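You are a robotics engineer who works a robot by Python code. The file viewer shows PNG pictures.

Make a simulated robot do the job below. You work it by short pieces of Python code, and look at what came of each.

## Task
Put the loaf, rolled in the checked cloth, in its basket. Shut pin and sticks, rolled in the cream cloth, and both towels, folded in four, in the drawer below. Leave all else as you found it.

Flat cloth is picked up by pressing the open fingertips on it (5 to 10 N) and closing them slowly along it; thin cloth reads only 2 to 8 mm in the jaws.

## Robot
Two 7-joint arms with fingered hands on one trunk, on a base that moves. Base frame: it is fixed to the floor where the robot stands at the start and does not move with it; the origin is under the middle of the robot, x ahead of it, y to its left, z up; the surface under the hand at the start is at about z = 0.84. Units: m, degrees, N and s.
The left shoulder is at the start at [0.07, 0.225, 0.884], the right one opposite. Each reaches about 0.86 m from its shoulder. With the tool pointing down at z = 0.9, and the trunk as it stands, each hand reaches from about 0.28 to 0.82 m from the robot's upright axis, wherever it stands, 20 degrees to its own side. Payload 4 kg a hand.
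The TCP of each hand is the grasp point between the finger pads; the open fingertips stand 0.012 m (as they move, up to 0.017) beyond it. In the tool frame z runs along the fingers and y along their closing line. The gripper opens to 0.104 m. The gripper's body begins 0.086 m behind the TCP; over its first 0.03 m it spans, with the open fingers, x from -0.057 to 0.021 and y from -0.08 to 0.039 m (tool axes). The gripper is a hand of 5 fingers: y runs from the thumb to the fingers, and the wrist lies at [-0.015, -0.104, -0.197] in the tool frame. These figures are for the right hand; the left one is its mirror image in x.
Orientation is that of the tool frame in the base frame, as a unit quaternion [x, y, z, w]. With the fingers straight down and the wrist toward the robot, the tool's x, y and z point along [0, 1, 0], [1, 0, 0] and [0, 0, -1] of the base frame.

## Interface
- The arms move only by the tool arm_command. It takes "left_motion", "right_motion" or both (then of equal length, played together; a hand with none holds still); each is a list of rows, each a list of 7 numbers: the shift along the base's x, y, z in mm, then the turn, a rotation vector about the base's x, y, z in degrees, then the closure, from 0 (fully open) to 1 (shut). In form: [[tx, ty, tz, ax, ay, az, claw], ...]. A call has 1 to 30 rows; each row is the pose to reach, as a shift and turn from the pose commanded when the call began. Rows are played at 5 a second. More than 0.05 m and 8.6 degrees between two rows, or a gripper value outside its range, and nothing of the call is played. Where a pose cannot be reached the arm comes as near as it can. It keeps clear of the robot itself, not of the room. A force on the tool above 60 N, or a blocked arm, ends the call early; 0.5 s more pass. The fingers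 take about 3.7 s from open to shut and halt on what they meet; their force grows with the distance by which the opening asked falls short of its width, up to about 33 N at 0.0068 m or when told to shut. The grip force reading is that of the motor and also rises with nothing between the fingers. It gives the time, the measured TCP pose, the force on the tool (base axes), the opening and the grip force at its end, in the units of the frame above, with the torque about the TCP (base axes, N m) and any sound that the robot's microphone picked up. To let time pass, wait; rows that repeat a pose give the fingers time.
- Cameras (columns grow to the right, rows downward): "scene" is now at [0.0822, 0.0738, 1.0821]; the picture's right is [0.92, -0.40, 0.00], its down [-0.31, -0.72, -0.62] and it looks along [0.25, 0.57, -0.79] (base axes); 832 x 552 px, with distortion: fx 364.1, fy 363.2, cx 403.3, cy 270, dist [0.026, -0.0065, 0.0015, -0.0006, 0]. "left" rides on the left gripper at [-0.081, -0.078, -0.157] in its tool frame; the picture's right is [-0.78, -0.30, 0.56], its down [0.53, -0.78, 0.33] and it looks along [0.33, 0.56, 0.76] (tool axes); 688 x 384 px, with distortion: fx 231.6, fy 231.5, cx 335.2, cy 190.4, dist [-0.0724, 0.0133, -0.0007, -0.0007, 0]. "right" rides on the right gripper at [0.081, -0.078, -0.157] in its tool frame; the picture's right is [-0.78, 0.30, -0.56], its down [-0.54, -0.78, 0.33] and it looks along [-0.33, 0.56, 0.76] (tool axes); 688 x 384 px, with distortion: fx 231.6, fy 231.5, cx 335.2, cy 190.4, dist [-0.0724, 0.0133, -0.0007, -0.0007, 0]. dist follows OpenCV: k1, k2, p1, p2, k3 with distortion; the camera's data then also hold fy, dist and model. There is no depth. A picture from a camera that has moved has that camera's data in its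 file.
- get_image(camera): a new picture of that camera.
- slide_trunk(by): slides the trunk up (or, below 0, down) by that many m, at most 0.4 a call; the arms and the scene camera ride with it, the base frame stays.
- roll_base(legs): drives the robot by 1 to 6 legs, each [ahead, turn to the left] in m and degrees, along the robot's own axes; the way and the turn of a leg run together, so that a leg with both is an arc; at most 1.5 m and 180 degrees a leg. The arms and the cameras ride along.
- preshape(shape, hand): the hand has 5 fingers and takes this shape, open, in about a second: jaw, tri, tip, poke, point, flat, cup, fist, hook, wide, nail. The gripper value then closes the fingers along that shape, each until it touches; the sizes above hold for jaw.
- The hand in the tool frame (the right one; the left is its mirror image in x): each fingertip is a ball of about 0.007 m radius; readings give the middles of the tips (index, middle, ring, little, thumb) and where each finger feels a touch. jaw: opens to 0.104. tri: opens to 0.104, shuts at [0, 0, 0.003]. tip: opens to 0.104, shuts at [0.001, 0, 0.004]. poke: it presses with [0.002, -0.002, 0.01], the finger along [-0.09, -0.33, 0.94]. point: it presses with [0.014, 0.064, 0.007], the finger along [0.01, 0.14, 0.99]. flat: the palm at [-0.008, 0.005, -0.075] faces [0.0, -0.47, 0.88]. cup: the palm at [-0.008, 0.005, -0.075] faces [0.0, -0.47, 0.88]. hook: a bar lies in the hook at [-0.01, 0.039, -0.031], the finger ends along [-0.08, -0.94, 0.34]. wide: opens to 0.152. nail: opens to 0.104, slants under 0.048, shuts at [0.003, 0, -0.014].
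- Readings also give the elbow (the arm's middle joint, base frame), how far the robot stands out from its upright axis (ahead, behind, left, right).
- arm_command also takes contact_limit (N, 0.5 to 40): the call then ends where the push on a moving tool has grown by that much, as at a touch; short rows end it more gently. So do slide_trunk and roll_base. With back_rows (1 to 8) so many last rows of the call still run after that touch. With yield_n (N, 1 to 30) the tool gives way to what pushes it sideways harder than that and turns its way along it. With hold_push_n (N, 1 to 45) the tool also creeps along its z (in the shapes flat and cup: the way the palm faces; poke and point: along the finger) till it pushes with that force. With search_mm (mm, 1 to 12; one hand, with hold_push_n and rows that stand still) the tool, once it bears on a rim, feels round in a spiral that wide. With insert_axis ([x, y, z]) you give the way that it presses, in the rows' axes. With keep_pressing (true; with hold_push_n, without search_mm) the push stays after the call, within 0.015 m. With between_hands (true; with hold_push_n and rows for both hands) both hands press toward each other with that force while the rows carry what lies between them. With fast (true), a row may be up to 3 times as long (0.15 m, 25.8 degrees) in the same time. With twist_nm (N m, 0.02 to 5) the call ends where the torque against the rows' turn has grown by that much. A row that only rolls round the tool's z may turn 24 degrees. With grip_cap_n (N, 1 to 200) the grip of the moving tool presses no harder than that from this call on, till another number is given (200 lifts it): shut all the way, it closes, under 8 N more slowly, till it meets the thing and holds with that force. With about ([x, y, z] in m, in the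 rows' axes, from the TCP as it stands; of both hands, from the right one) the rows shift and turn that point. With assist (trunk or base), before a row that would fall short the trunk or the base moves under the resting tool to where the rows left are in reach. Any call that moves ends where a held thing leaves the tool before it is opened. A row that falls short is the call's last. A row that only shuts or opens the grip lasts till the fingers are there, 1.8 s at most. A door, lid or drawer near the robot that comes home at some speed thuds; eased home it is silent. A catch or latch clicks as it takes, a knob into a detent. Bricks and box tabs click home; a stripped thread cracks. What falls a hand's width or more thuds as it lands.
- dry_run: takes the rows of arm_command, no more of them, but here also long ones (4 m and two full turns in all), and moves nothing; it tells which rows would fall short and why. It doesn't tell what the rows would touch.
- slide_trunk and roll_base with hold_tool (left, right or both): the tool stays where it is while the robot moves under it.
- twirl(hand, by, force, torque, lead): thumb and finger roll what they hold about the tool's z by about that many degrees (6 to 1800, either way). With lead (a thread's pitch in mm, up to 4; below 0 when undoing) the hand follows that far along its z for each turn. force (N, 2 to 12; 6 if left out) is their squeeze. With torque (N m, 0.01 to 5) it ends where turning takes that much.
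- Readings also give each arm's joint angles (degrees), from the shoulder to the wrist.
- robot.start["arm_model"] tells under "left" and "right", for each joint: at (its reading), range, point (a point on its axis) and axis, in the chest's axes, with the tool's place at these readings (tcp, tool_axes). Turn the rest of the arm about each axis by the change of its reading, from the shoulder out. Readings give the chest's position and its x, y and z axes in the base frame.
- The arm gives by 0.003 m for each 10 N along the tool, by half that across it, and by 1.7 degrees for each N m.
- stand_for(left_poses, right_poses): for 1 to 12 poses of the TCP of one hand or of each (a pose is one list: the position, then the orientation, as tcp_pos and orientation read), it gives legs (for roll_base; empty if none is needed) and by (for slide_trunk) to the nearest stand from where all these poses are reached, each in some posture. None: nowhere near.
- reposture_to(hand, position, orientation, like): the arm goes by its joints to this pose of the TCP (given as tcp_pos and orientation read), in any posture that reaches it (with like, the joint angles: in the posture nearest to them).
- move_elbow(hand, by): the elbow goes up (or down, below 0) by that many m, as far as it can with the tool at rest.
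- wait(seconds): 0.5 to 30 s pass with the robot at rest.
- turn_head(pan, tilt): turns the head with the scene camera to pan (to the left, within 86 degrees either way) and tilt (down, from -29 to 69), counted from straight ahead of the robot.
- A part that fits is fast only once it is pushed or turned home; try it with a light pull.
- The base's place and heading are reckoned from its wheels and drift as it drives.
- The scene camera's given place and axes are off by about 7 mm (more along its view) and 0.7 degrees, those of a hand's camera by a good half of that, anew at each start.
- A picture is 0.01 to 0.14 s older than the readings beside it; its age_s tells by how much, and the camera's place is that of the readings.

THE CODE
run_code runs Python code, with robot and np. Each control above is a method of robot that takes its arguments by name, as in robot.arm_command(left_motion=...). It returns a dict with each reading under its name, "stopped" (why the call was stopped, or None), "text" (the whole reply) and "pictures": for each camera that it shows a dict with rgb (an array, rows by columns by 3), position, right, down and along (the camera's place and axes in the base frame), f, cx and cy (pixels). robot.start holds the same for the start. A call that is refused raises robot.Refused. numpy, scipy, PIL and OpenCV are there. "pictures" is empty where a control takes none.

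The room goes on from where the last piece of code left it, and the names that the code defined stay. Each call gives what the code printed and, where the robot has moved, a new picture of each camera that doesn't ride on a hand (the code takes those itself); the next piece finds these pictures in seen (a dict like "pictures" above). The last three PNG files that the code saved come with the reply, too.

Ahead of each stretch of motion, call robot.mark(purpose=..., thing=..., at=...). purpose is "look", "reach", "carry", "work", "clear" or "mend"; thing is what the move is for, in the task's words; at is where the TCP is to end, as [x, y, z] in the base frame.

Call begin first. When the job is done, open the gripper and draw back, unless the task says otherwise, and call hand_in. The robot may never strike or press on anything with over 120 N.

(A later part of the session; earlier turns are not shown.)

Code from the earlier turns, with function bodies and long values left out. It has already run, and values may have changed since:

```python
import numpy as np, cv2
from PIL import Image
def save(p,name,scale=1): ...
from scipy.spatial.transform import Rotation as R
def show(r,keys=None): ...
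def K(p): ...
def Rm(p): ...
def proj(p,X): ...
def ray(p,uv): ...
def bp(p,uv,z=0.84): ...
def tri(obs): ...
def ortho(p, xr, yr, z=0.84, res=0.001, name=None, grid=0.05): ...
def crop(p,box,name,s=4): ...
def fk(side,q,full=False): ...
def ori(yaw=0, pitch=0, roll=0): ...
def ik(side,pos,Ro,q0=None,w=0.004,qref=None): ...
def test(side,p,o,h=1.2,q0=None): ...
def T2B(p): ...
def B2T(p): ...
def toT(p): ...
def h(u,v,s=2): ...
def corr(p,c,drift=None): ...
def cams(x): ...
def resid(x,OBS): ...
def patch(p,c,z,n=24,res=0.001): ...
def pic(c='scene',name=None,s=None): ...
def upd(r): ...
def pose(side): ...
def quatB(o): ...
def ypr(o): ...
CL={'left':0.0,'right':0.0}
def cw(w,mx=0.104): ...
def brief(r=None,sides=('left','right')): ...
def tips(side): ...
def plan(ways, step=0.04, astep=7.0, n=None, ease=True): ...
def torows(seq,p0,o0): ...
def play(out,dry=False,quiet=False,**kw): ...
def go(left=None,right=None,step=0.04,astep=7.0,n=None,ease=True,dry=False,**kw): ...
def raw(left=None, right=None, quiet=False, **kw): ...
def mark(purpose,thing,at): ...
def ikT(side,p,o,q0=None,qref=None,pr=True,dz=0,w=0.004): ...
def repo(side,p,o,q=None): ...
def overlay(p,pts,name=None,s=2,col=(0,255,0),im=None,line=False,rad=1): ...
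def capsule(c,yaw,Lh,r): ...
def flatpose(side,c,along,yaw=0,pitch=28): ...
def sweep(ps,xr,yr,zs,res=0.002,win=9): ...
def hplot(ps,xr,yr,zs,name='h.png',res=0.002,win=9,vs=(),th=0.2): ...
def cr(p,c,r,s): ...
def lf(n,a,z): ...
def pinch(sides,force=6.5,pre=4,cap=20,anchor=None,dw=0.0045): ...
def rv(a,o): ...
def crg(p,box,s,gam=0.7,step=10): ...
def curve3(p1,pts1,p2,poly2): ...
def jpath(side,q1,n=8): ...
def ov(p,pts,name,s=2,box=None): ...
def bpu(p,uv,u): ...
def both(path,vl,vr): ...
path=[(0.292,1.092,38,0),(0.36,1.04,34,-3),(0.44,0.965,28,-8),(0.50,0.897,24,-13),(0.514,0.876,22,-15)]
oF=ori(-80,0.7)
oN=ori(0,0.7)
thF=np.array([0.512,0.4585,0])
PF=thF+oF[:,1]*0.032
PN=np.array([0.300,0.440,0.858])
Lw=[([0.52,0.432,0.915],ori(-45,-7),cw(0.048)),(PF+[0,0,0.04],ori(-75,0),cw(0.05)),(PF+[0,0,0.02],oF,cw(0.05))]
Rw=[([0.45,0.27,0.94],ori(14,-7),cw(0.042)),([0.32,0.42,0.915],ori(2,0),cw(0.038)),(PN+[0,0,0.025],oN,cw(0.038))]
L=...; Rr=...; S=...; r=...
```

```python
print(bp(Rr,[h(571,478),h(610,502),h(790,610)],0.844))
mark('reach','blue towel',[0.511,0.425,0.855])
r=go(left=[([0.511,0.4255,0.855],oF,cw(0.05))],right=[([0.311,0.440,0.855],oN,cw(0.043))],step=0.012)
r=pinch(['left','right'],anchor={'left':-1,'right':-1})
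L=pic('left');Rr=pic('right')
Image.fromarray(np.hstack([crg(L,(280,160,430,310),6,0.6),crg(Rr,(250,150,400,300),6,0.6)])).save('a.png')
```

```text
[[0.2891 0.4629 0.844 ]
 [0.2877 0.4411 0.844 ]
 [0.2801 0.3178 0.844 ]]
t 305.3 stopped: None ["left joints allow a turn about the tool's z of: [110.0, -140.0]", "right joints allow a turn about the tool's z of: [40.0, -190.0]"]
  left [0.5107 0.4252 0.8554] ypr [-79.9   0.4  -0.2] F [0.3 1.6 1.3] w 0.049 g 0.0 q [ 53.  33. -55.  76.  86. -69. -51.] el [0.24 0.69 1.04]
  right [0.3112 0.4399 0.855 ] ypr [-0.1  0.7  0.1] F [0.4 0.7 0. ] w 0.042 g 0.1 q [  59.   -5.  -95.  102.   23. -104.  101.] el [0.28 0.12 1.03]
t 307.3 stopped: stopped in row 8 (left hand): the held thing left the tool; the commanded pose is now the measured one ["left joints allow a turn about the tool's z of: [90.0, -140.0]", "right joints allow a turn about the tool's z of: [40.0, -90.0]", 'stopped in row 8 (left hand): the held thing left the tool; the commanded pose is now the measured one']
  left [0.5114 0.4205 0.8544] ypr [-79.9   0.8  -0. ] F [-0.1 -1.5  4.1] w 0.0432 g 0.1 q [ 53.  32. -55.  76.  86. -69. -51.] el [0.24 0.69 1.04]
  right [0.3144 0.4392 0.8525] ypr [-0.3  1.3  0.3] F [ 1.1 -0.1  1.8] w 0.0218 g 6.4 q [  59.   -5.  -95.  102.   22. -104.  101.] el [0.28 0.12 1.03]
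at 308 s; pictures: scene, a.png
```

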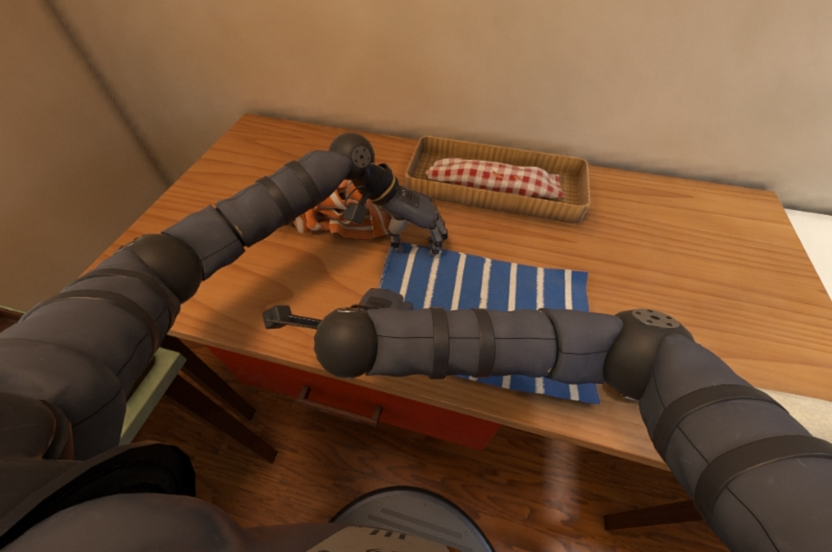

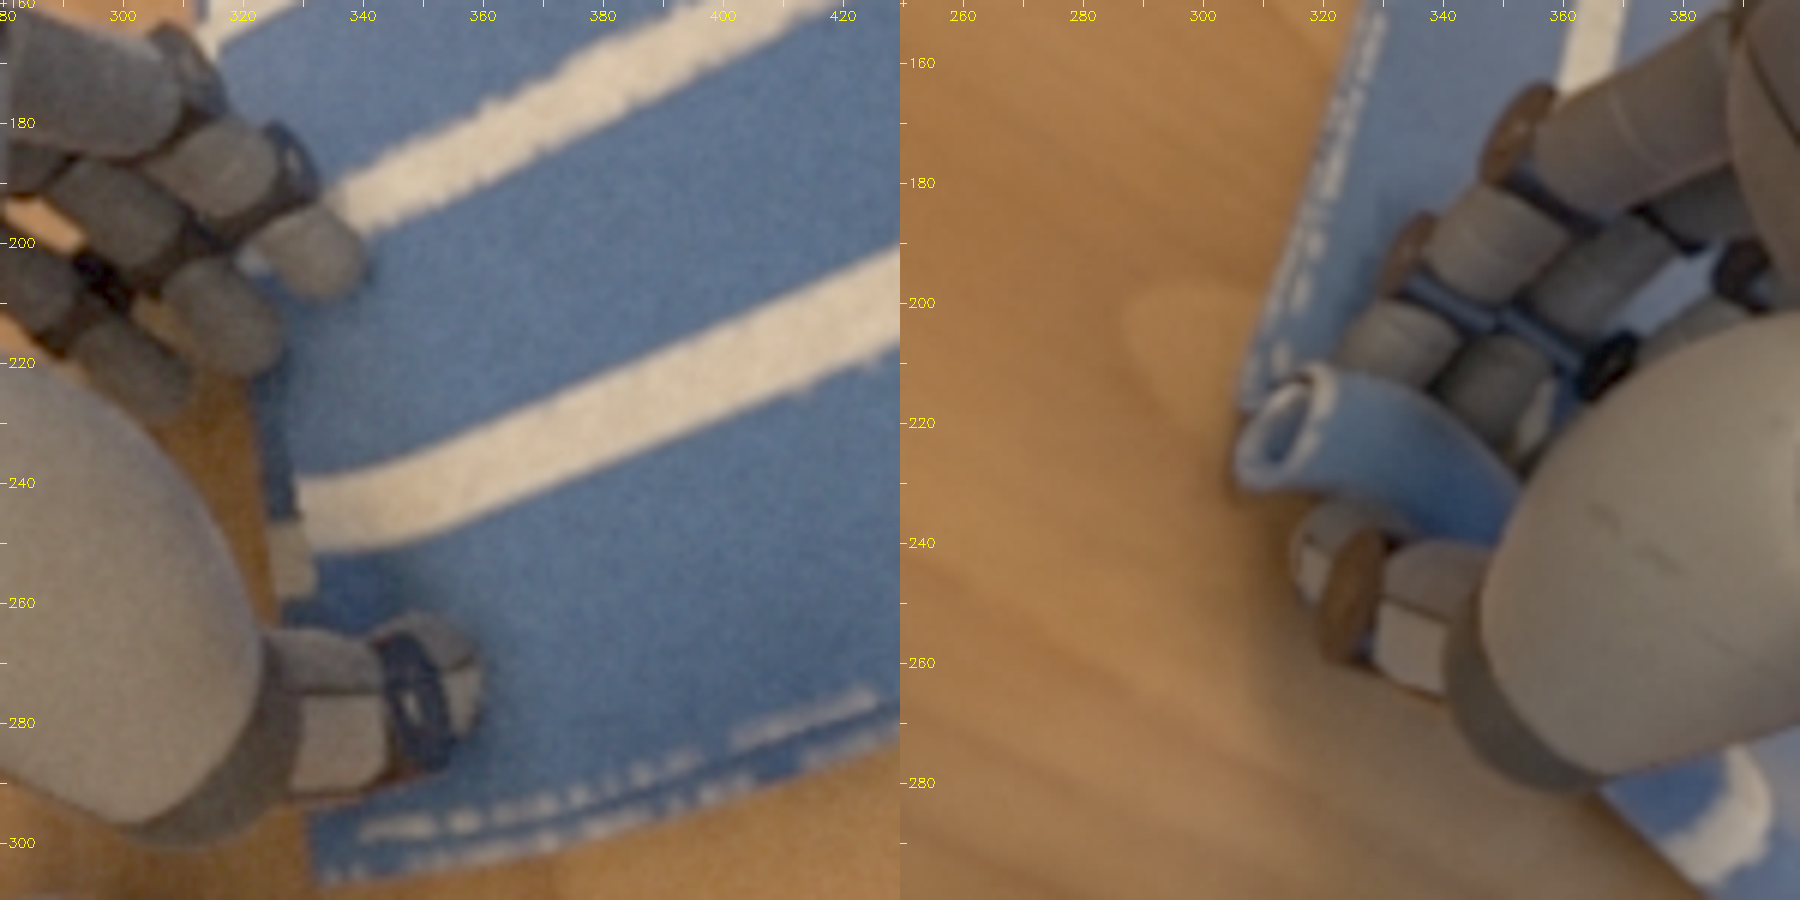

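```python
print(r['text'])
S=pic('scene');L=pic('left','L.png');Rr=pic('right','R.png');ortho(S,(0.22,0.62),(0.02,0.55),0.843,0.0005,'o.png');print(tips('left'),tips('right'))
```

```text
time_s: 307.3
left_tcp_pos: [0.4128, 0.5176, 0.8544]
left_orientation: [0.981, 0.192, 0.001, 0.007]
left_ft_force: [0.2, -1.5, 4.1]
left_moment: [0.05, 0.04, 0.01]
left_gripper_width: 0.0432
left_grip_force: 0.1
left_shape: jaw
left_fingertips: [[-0.0066, 0.0316, 0.0042], [0.0106, 0.0289, 0.0042], [0.0273, 0.0279, -0.0001], [0.0423, 0.0306, -0.0114], [0.0003, -0.0312, 0.0035]]
left_joint angles: [53.0, 32.2, -54.7, 76.0, 85.7, -68.7, -51.0]
left_elbow: [0.092, 0.721, 1.039]
right_tcp_pos: [0.2162, 0.495, 0.8525]
right_orientation: [0.631, 0.775, 0.01, 0.005]
right_ft_force: [1.1, 0.1, 1.8]
right_moment: [-0.13, -0.21, -0.04]
right_gripper_width: 0.0218
right_grip_force: 6.4
right_shape: jaw
right_fingertips: [[0.0064, 0.0167, 0.0025], [-0.0107, 0.0189, 0.0029], [-0.0271, 0.0168, 0.0002], [-0.0429, 0.0176, -0.012], [0.0013, -0.0124, 0.0026]]
right_joint angles: [59.1, -5.0, -95.0, 101.9, 21.7, -103.5, 100.7]
right_elbow: [0.245, 0.177, 1.034]
left joints allow a turn about the tool's z of: [90.0, -140.0]
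right joints allow a turn about the tool's z of: [40.0, -90.0]
trunk travel left (down, up): [-0.698, 0.242]
robot x, y, heading: [-0.131, 0.2777, 11.2]
stands out: [0.65, 0.27, 0.47, 0.31]
chest position: [-0.1326, 0.2803, 1.2027]
chest axes: [[0.9804, 0.1972, 0.0003], [-0.1972, 0.9804, 0.0004], [-0.0002, -0.0005, 1.0]]
head pan, tilt: [14.9, 52.0]
stopped in row 8 (left hand): the held thing left the tool; the commanded pose is now the measured one
[[0.5105 0.3881 0.8507]
 [0.5269 0.3938 0.8506]
 [0.5432 0.3978 0.8549]
 [0.5584 0.398  0.8662]
 [0.5062 0.4512 0.8505]] [[0.3312 0.4456 0.8504]
 [0.3333 0.4284 0.85  ]
 [0.331  0.412  0.8525]
 [0.3315 0.3962 0.8647]
 [0.3021 0.4406 0.8496]]
at 308 s; pictures: L.png, R.png, o.png
```

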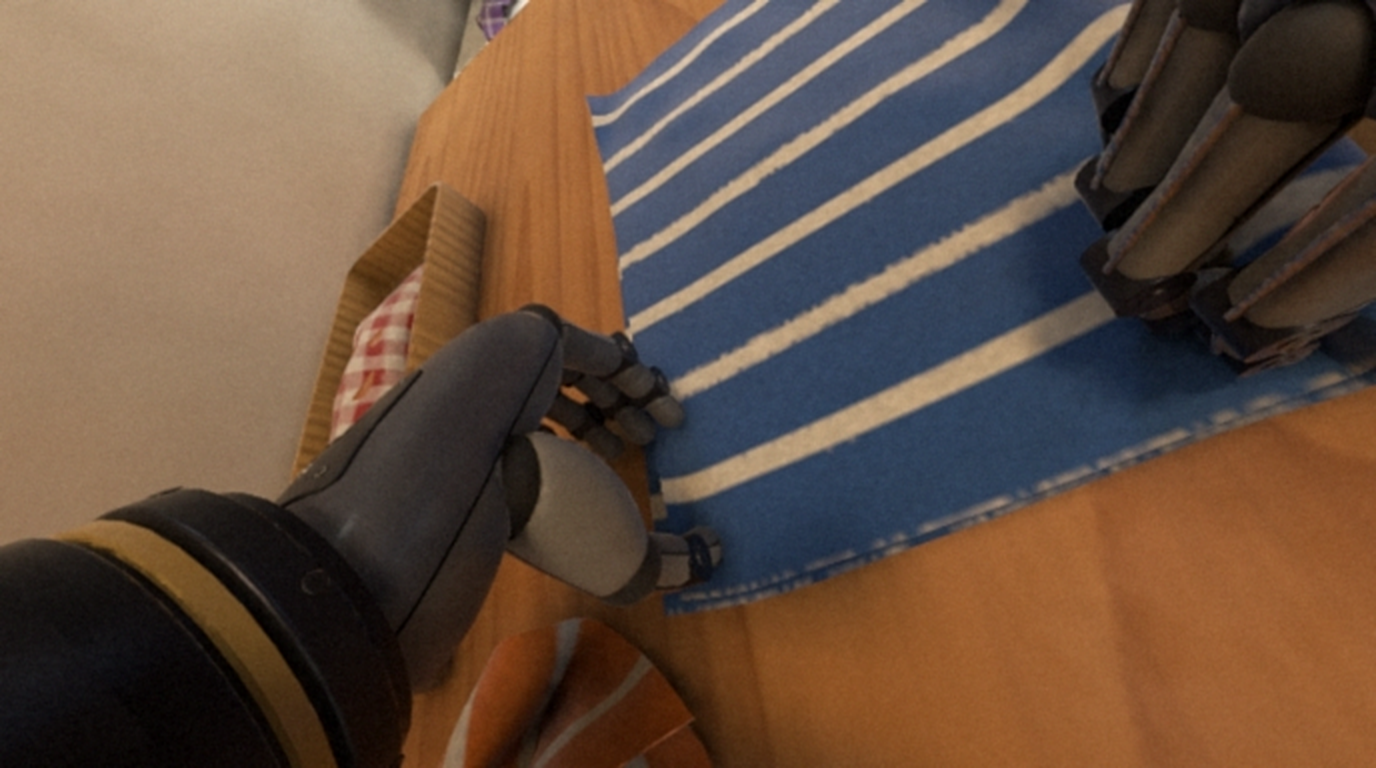

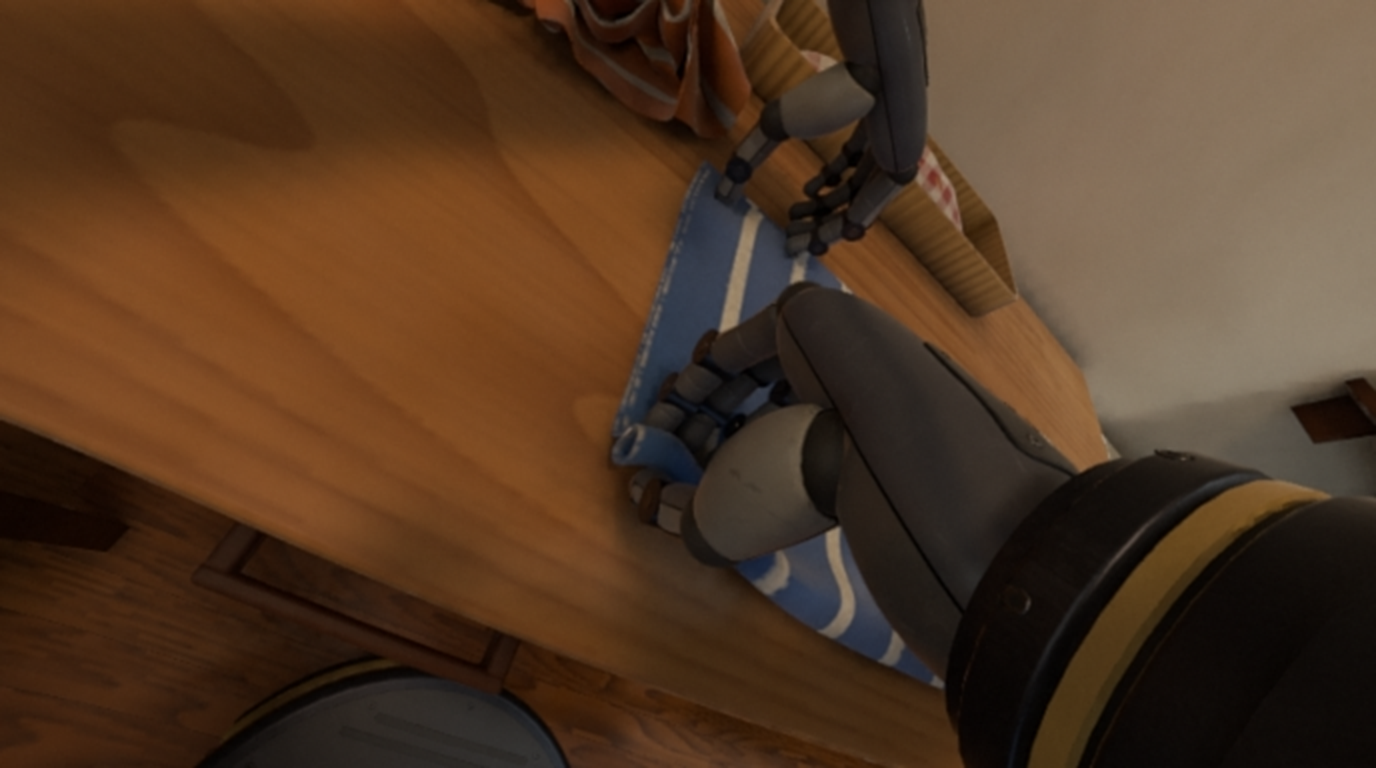

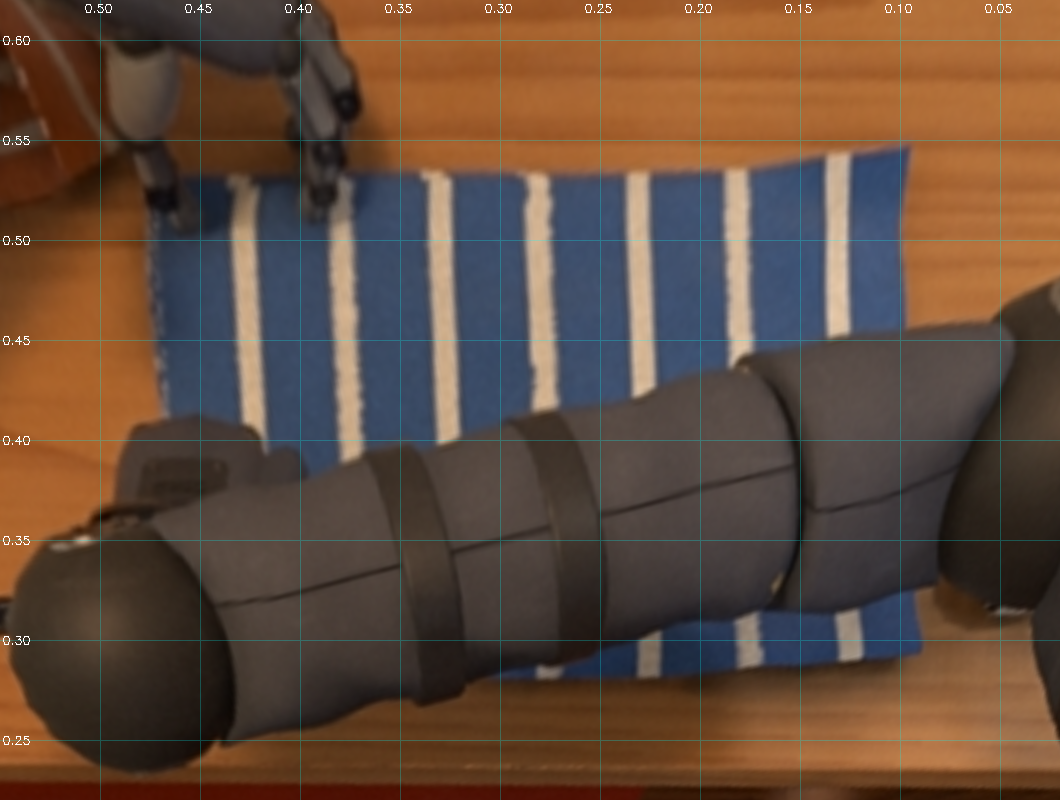

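```python
print(bp(L,[h(665,614),h(730,605),h(880,560)],0.842))
mark('reach','blue towel',[0.32,0.44,0.853])
CL['right']=cw(0.0218);CL['left']=cw(0.0432)
r=raw(right=[[0.002,0,0,cw(0.012)],[0.005,0,0,1.0],[0.006,0,0,1.0],[0.006,0,0,1.0]],grip_cap_n=20)
eL=bp(L,[h(730,605)],0.842)[0]
oF=ori(-82,0.7);PF=np.array([0.507,eL[1]+0.003,0])+oF[:,1]*0.032;PF[2]=0.855;print(PF)
mark('mend','blue towel',PF)
p0=pose('left')[0]
r=go(left=[(p0+[0,0.002,0.012],oF,cw(0.046)),(PF+[0,-0.002,0.012],oF,cw(0.05)),(PF,oF,cw(0.05))],step=0.012)
L=pic('left');Rr=pic('right')
Image.fromarray(np.hstack([crg(L,(280,160,430,310),6,0.6),crg(Rr,(250,150,400,300),6,0.6)])).save('a.png');brief()
```

```text
[[0.5352 0.4748 0.842 ]
 [0.5051 0.4764 0.842 ]
 [0.447  0.4729 0.842 ]]
t 309.2 stopped: None ["right joints allow a turn about the tool's z of: [40.0, -90.0]"]
  right [0.3201 0.44   0.8525] ypr [-0.2  1.3  0.3] F [ 0.1 -0.4  3.6] w 0.0098 g 19.9 q [  59.   -5.  -94.  101.   22. -103.  100.] el [0.28 0.12 1.03]
[0.5115 0.4477 0.855 ]
t 310.9 stopped: None ["left joints allow a turn about the tool's z of: [110.0, -220.0]"]
  left [0.5124 0.4478 0.8534] ypr [-82.    0.7  -0.1] F [-1.8  1.1  2.7] w 0.0492 g 0.0 q [ 53.  34. -53.  74.  88. -71. -56.] el [0.24 0.7  1.04]
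  left [0.5124 0.4478 0.8534] ypr [-82.    0.7  -0.1] F [-1.8  1.1  2.7] w 0.0492 g 0.0 q [ 53.  34. -53.  74.  88. -71. -56.] el [0.24 0.7  1.04]
  right [0.3205 0.4396 0.8527] ypr [-0.3  1.3  0.3] F [-0.3 -1.7  3.9] w 0.0084 g 19.6 q [  59.   -5.  -94.  101.   22. -103.  100.] el [0.28 0.12 1.03]
at 311 s; pictures: scene, a.png
```

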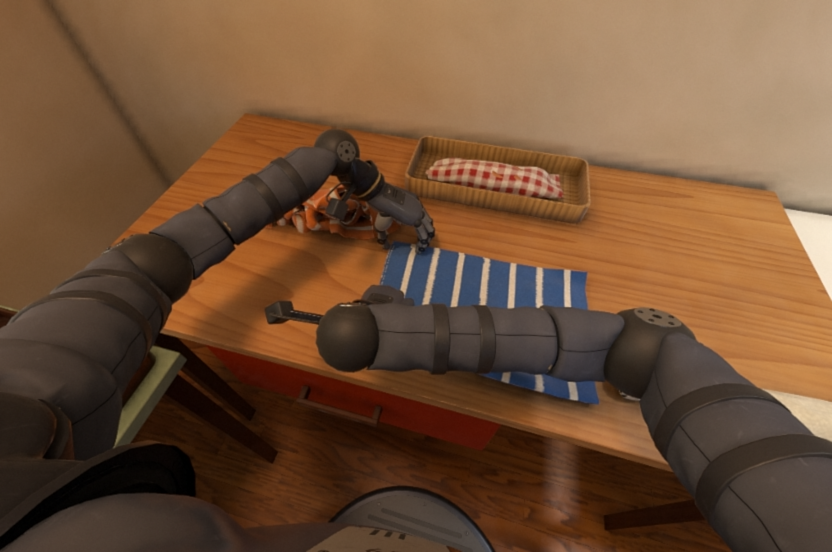

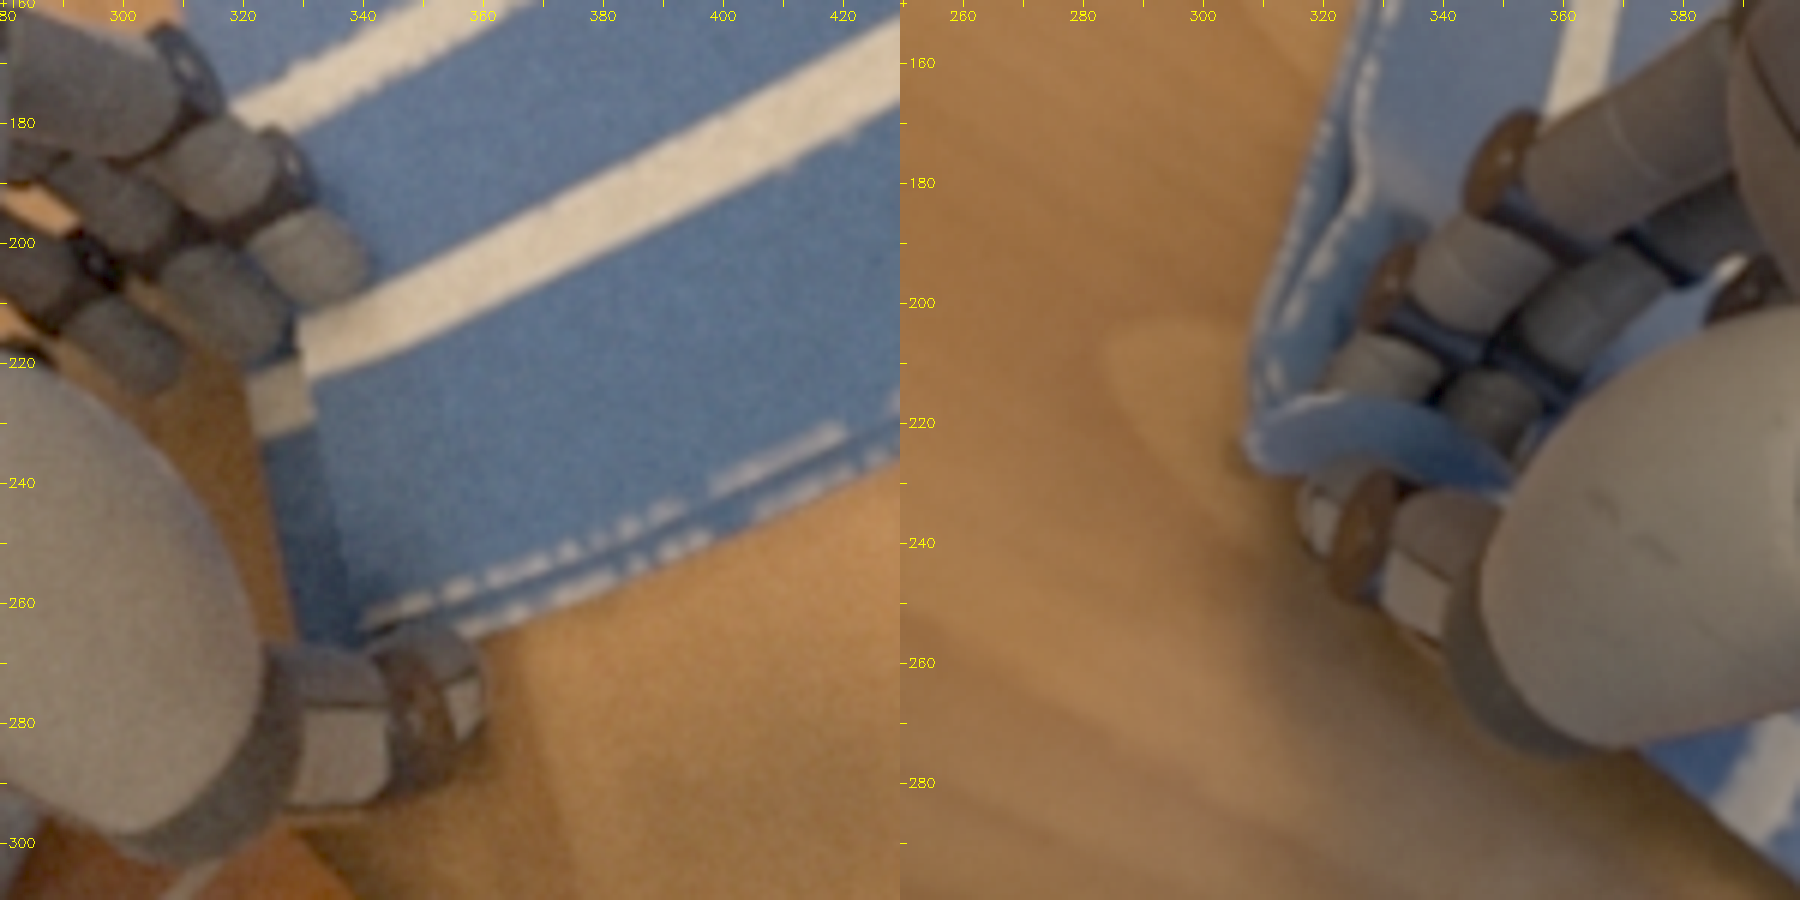

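```python
mark('reach','blue towel',[0.515,0.427,0.853])
r=pinch(['left'],force=7,anchor={'left':-1})
L=pic('left');Rr=pic('right')
Image.fromarray(np.hstack([crg(L,(280,160,430,310),6,0.6),crg(Rr,(290,30,440,180),6,0.6)])).save('a.png');brief()
```

```text
t 315.8 stopped: None ['left_mean force: [-0.93, 2.68, 6.99]', 'right_mean force: [0.7, -1.3, 3.45]', "left joints allow a turn about the tool's z of: [80.0, -240.0]"]
  left [0.5143 0.4277 0.852 ] ypr [-82.    1.1   0. ] F [0.1 2.2 7.2] w 0.0096 g 19.6 q [ 53.  32. -54.  73.  87. -70. -55.] el [0.24 0.68 1.04]
  left [0.5143 0.4277 0.852 ] ypr [-82.    1.1   0. ] F [0.1 2.2 7.2] w 0.0096 g 19.6 q [ 53.  32. -54.  73.  87. -70. -55.] el [0.24 0.68 1.04]
  right [0.3201 0.4397 0.8528] ypr [-0.3  1.3  0.3] F [ 0.2 -1.4  3.6] w 0.0079 g 19.9 q [  59.   -5.  -94.  101.   22. -103.  100.] el [0.28 0.12 1.03]
at 316 s; pictures: scene, a.png
```

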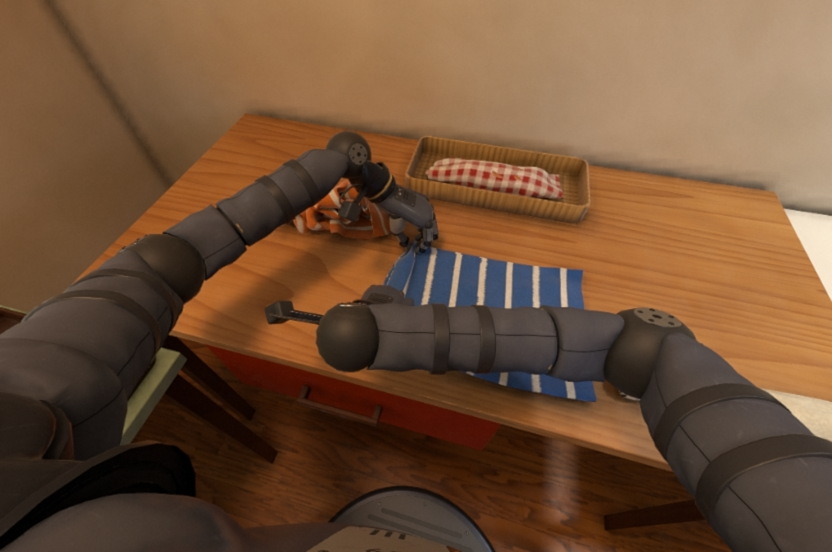

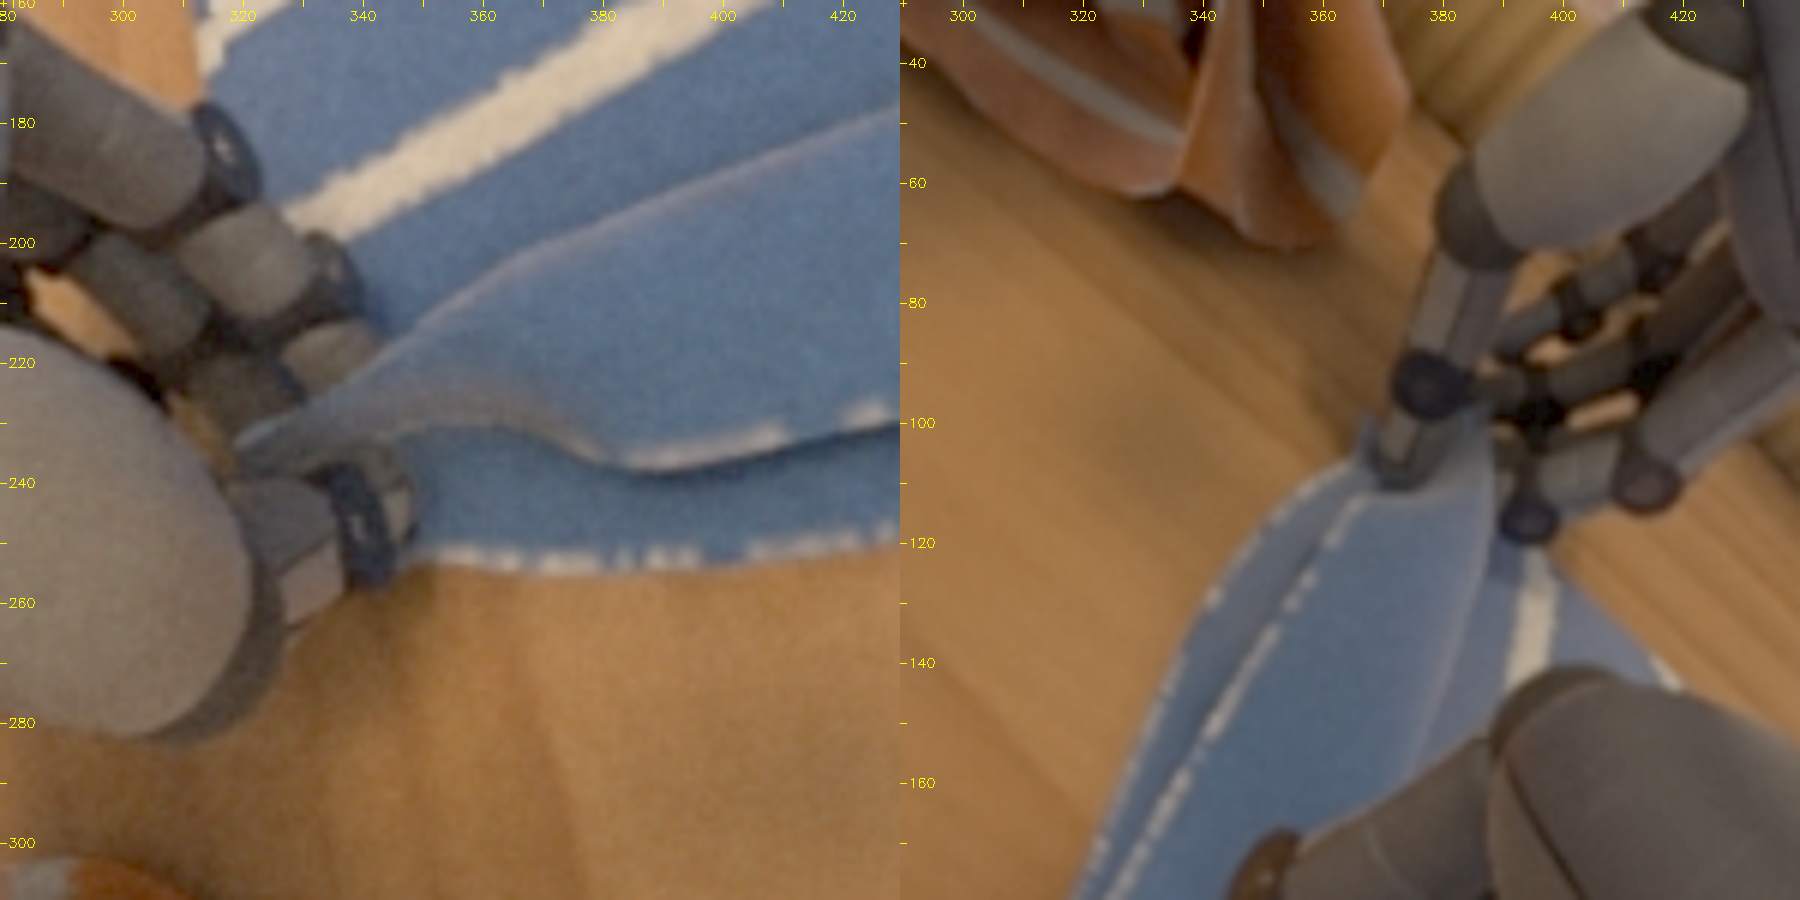

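```python
S=pic('scene');print(bp(S,[(583,270),(596,402)],0.843))
def ru(a,o): return R.from_euler('x',a,degrees=True).as_matrix()@o
Lw=[([0.514,0.425,0.885],oF,1),([0.514,0.385,0.955],ru(3,ori(-78)),1),([0.516,0.31,0.988],ru(6,ori(-72)),1)]
Rw=[([0.318,0.437,0.885],ru(5,oN),1),([0.314,0.385,0.965],ru(18,oN),1),([0.312,0.30,1.0],ru(30,oN),1)]
r=go(left=Lw,right=Rw,dry=True)
if 'every row' in r['text']:
    mark('work','blue towel',Lw[-1][0])
    r=go(left=Lw,right=Rw,step=0.02,astep=5)
    S=pic('scene');L=pic('left','L.png');Rr=pic('right','R.png');ortho(S,(0.22,0.62),(0.02,0.55),0.843,0.0005,'o.png');
```

```text
[[0.5488 0.1032 0.843 ]
 [0.2947 0.0939 0.843 ]]
8 rows; every row is in reach
left fingertips at the last pose, as now bent (base frame): [[0.44, 0.4, 0.981], [0.456, 0.407, 0.98], [0.468, 0.418, 0.984], [0.483, 0.421, 0.996], [0.437, 0.415, 0.983]]
right fingertips at the last pose, as now bent (base frame): [[0.253, 0.369, 0.998], [0.256, 0.353, 0.99], [0.255, 0.336, 0.984], [0.26, 0.319, 0.987], [0.237, 0.359, 0.998]]
t 319.2 stopped: None ["left joints allow a turn about the tool's z of: [70.0, -170.0]", "right joints allow a turn about the tool's z of: [70.0, -60.0]"]
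  left [0.5163 0.3087 0.984 ] ypr [-72.1  -5.9   1.6] F [-1.4  2.6  1.2] w 0.0029 g 20.0 q [ 69.  19. -59.  80.  74. -79. -20.] el [0.3  0.61 1.1 ]
  right [0.3127 0.2994 0.998 ] ypr [ 0.3  0.4 29.8] F [3.  0.3 0.8] w 0.0077 g 19.8 q [ 57.  36. -69. 143.  32. -88. 102.] el [ 0.23 -0.1   1.06]
at 319 s; pictures: scene, L.png, R.png, o.png
```

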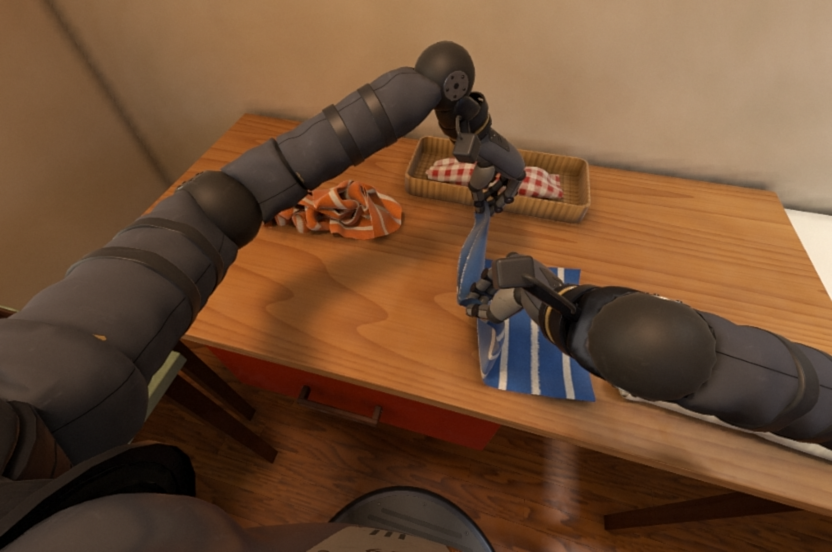

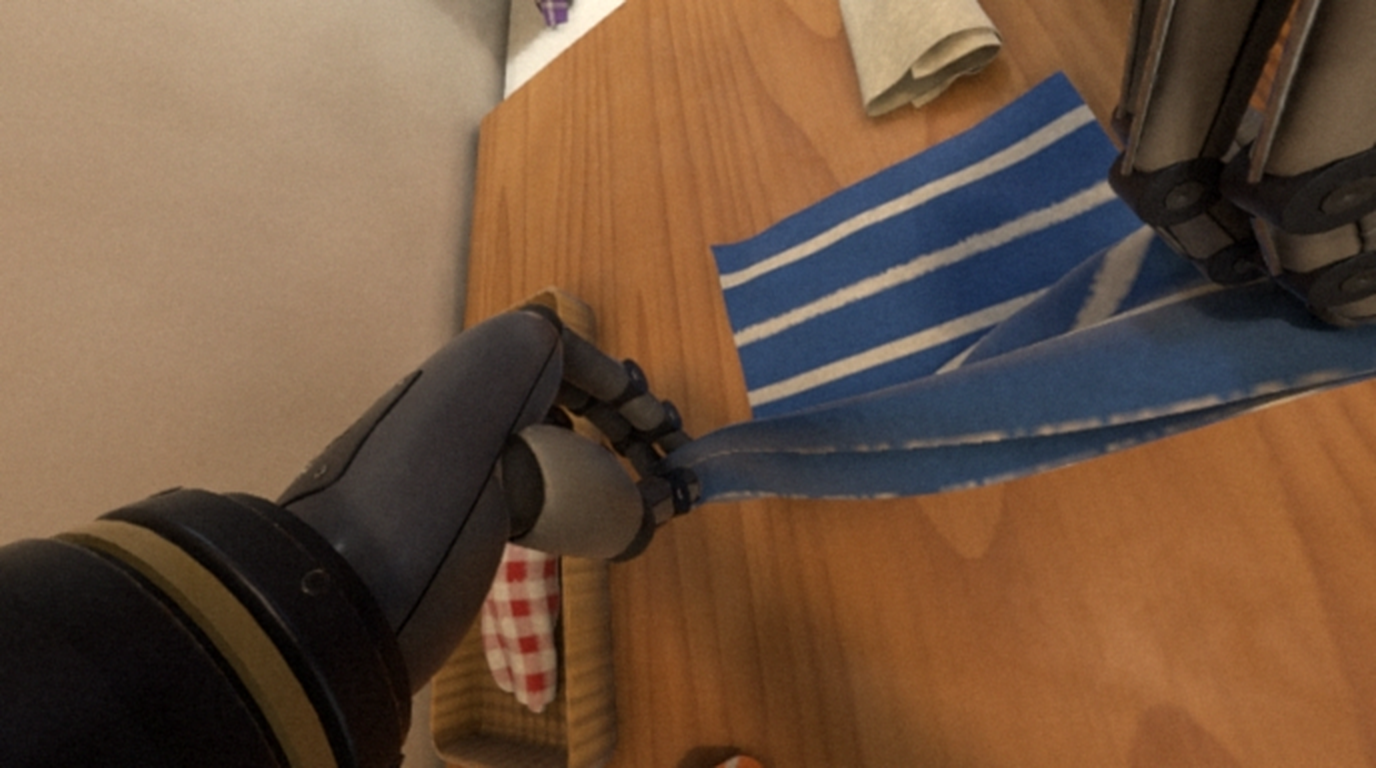

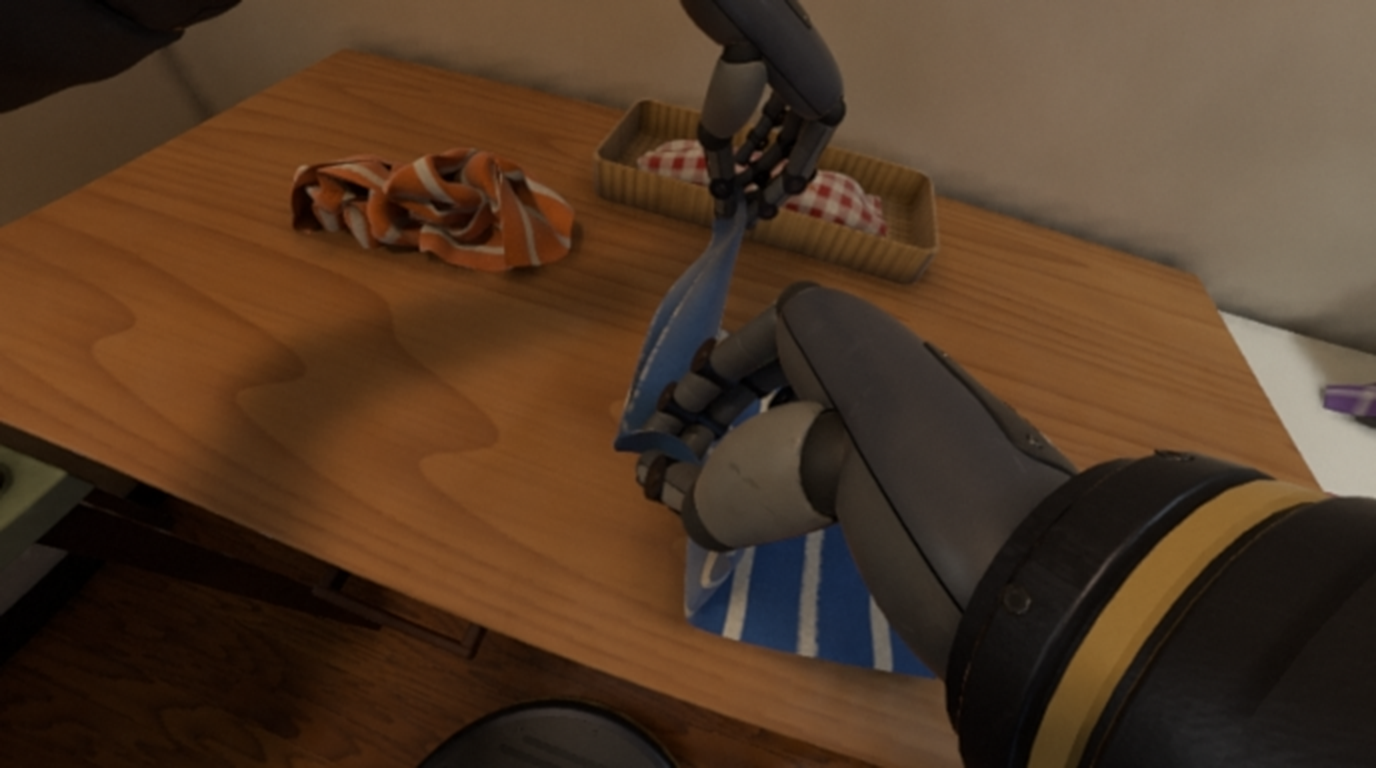

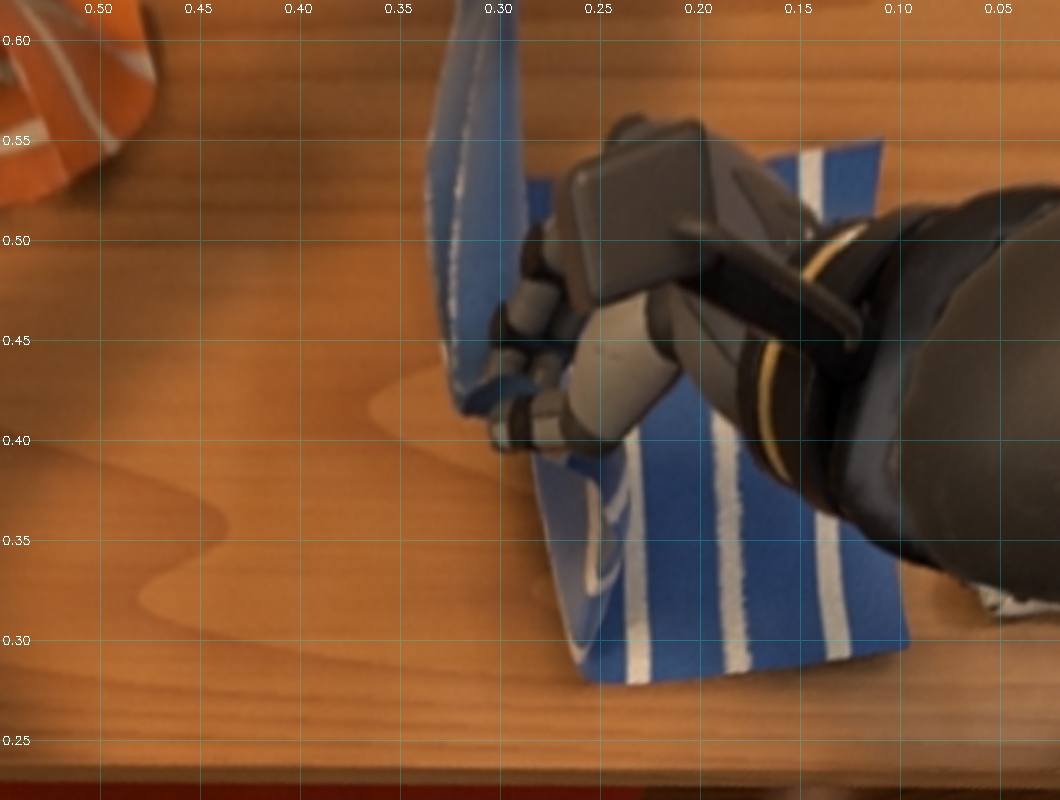

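```python
Lw=[([0.52,0.25,0.955],ru(9,ori(-68)),1),([0.524,0.185,0.908],ru(13,ori(-66)),1),([0.525,0.16,0.883],ru(15,ori(-65)),1)]
Rw=[([0.318,0.25,0.955],ru(42,ori(2)),1),([0.324,0.185,0.915],ru(54,ori(4)),1),([0.326,0.158,0.897],ru(60,ori(5)),1)]
r=go(left=Lw,right=Rw,dry=True)
if 'every row' in r['text']:
    mark('work','blue towel',Lw[-1][0])
    r=go(left=Lw,right=Rw,step=0.018,astep=5)
    S=pic('scene');L=pic('left','L.png');Rr=pic('right','R.png');ortho(S,(0.22,0.62),(0.02,0.55),0.846,0.0005,'o.png');
```

```text
7 rows; every row is in reach
left fingertips at the last pose, as now bent (base frame): [[0.481, 0.258, 0.876], [0.494, 0.268, 0.879], [0.504, 0.28, 0.885], [0.518, 0.285, 0.898], [0.477, 0.272, 0.882]]
right fingertips at the last pose, as now bent (base frame): [[0.295, 0.231, 0.9], [0.298, 0.223, 0.886], [0.298, 0.211, 0.873], [0.303, 0.195, 0.867], [0.28, 0.223, 0.897]]
t 322.5 stopped: None ["left joints allow a turn about the tool's z of: [20.0, -70.0]", "right joints allow a turn about the tool's z of: [190.0, -360.0]"]
  left [0.5255 0.1614 0.8829] ypr [-66.1 -13.6   6.2] F [-1.9  0.   1.5] w 0.0029 g 20.3 q [ 75.  -8. -83.  50.  70. -64.  -9.] el [0.31 0.46 1.12]
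  right [0.3254 0.1581 0.897 ] ypr [ 9.4  8.3 59.8] F [ 1.7 -2.6  0.6] w 0.0077 g 20.0 q [ 11.  73. -52. 124.   9.  -0. 110.] el [ 0.03 -0.23  1.09]
at 323 s; pictures: scene, L.png, R.png, o.png
```

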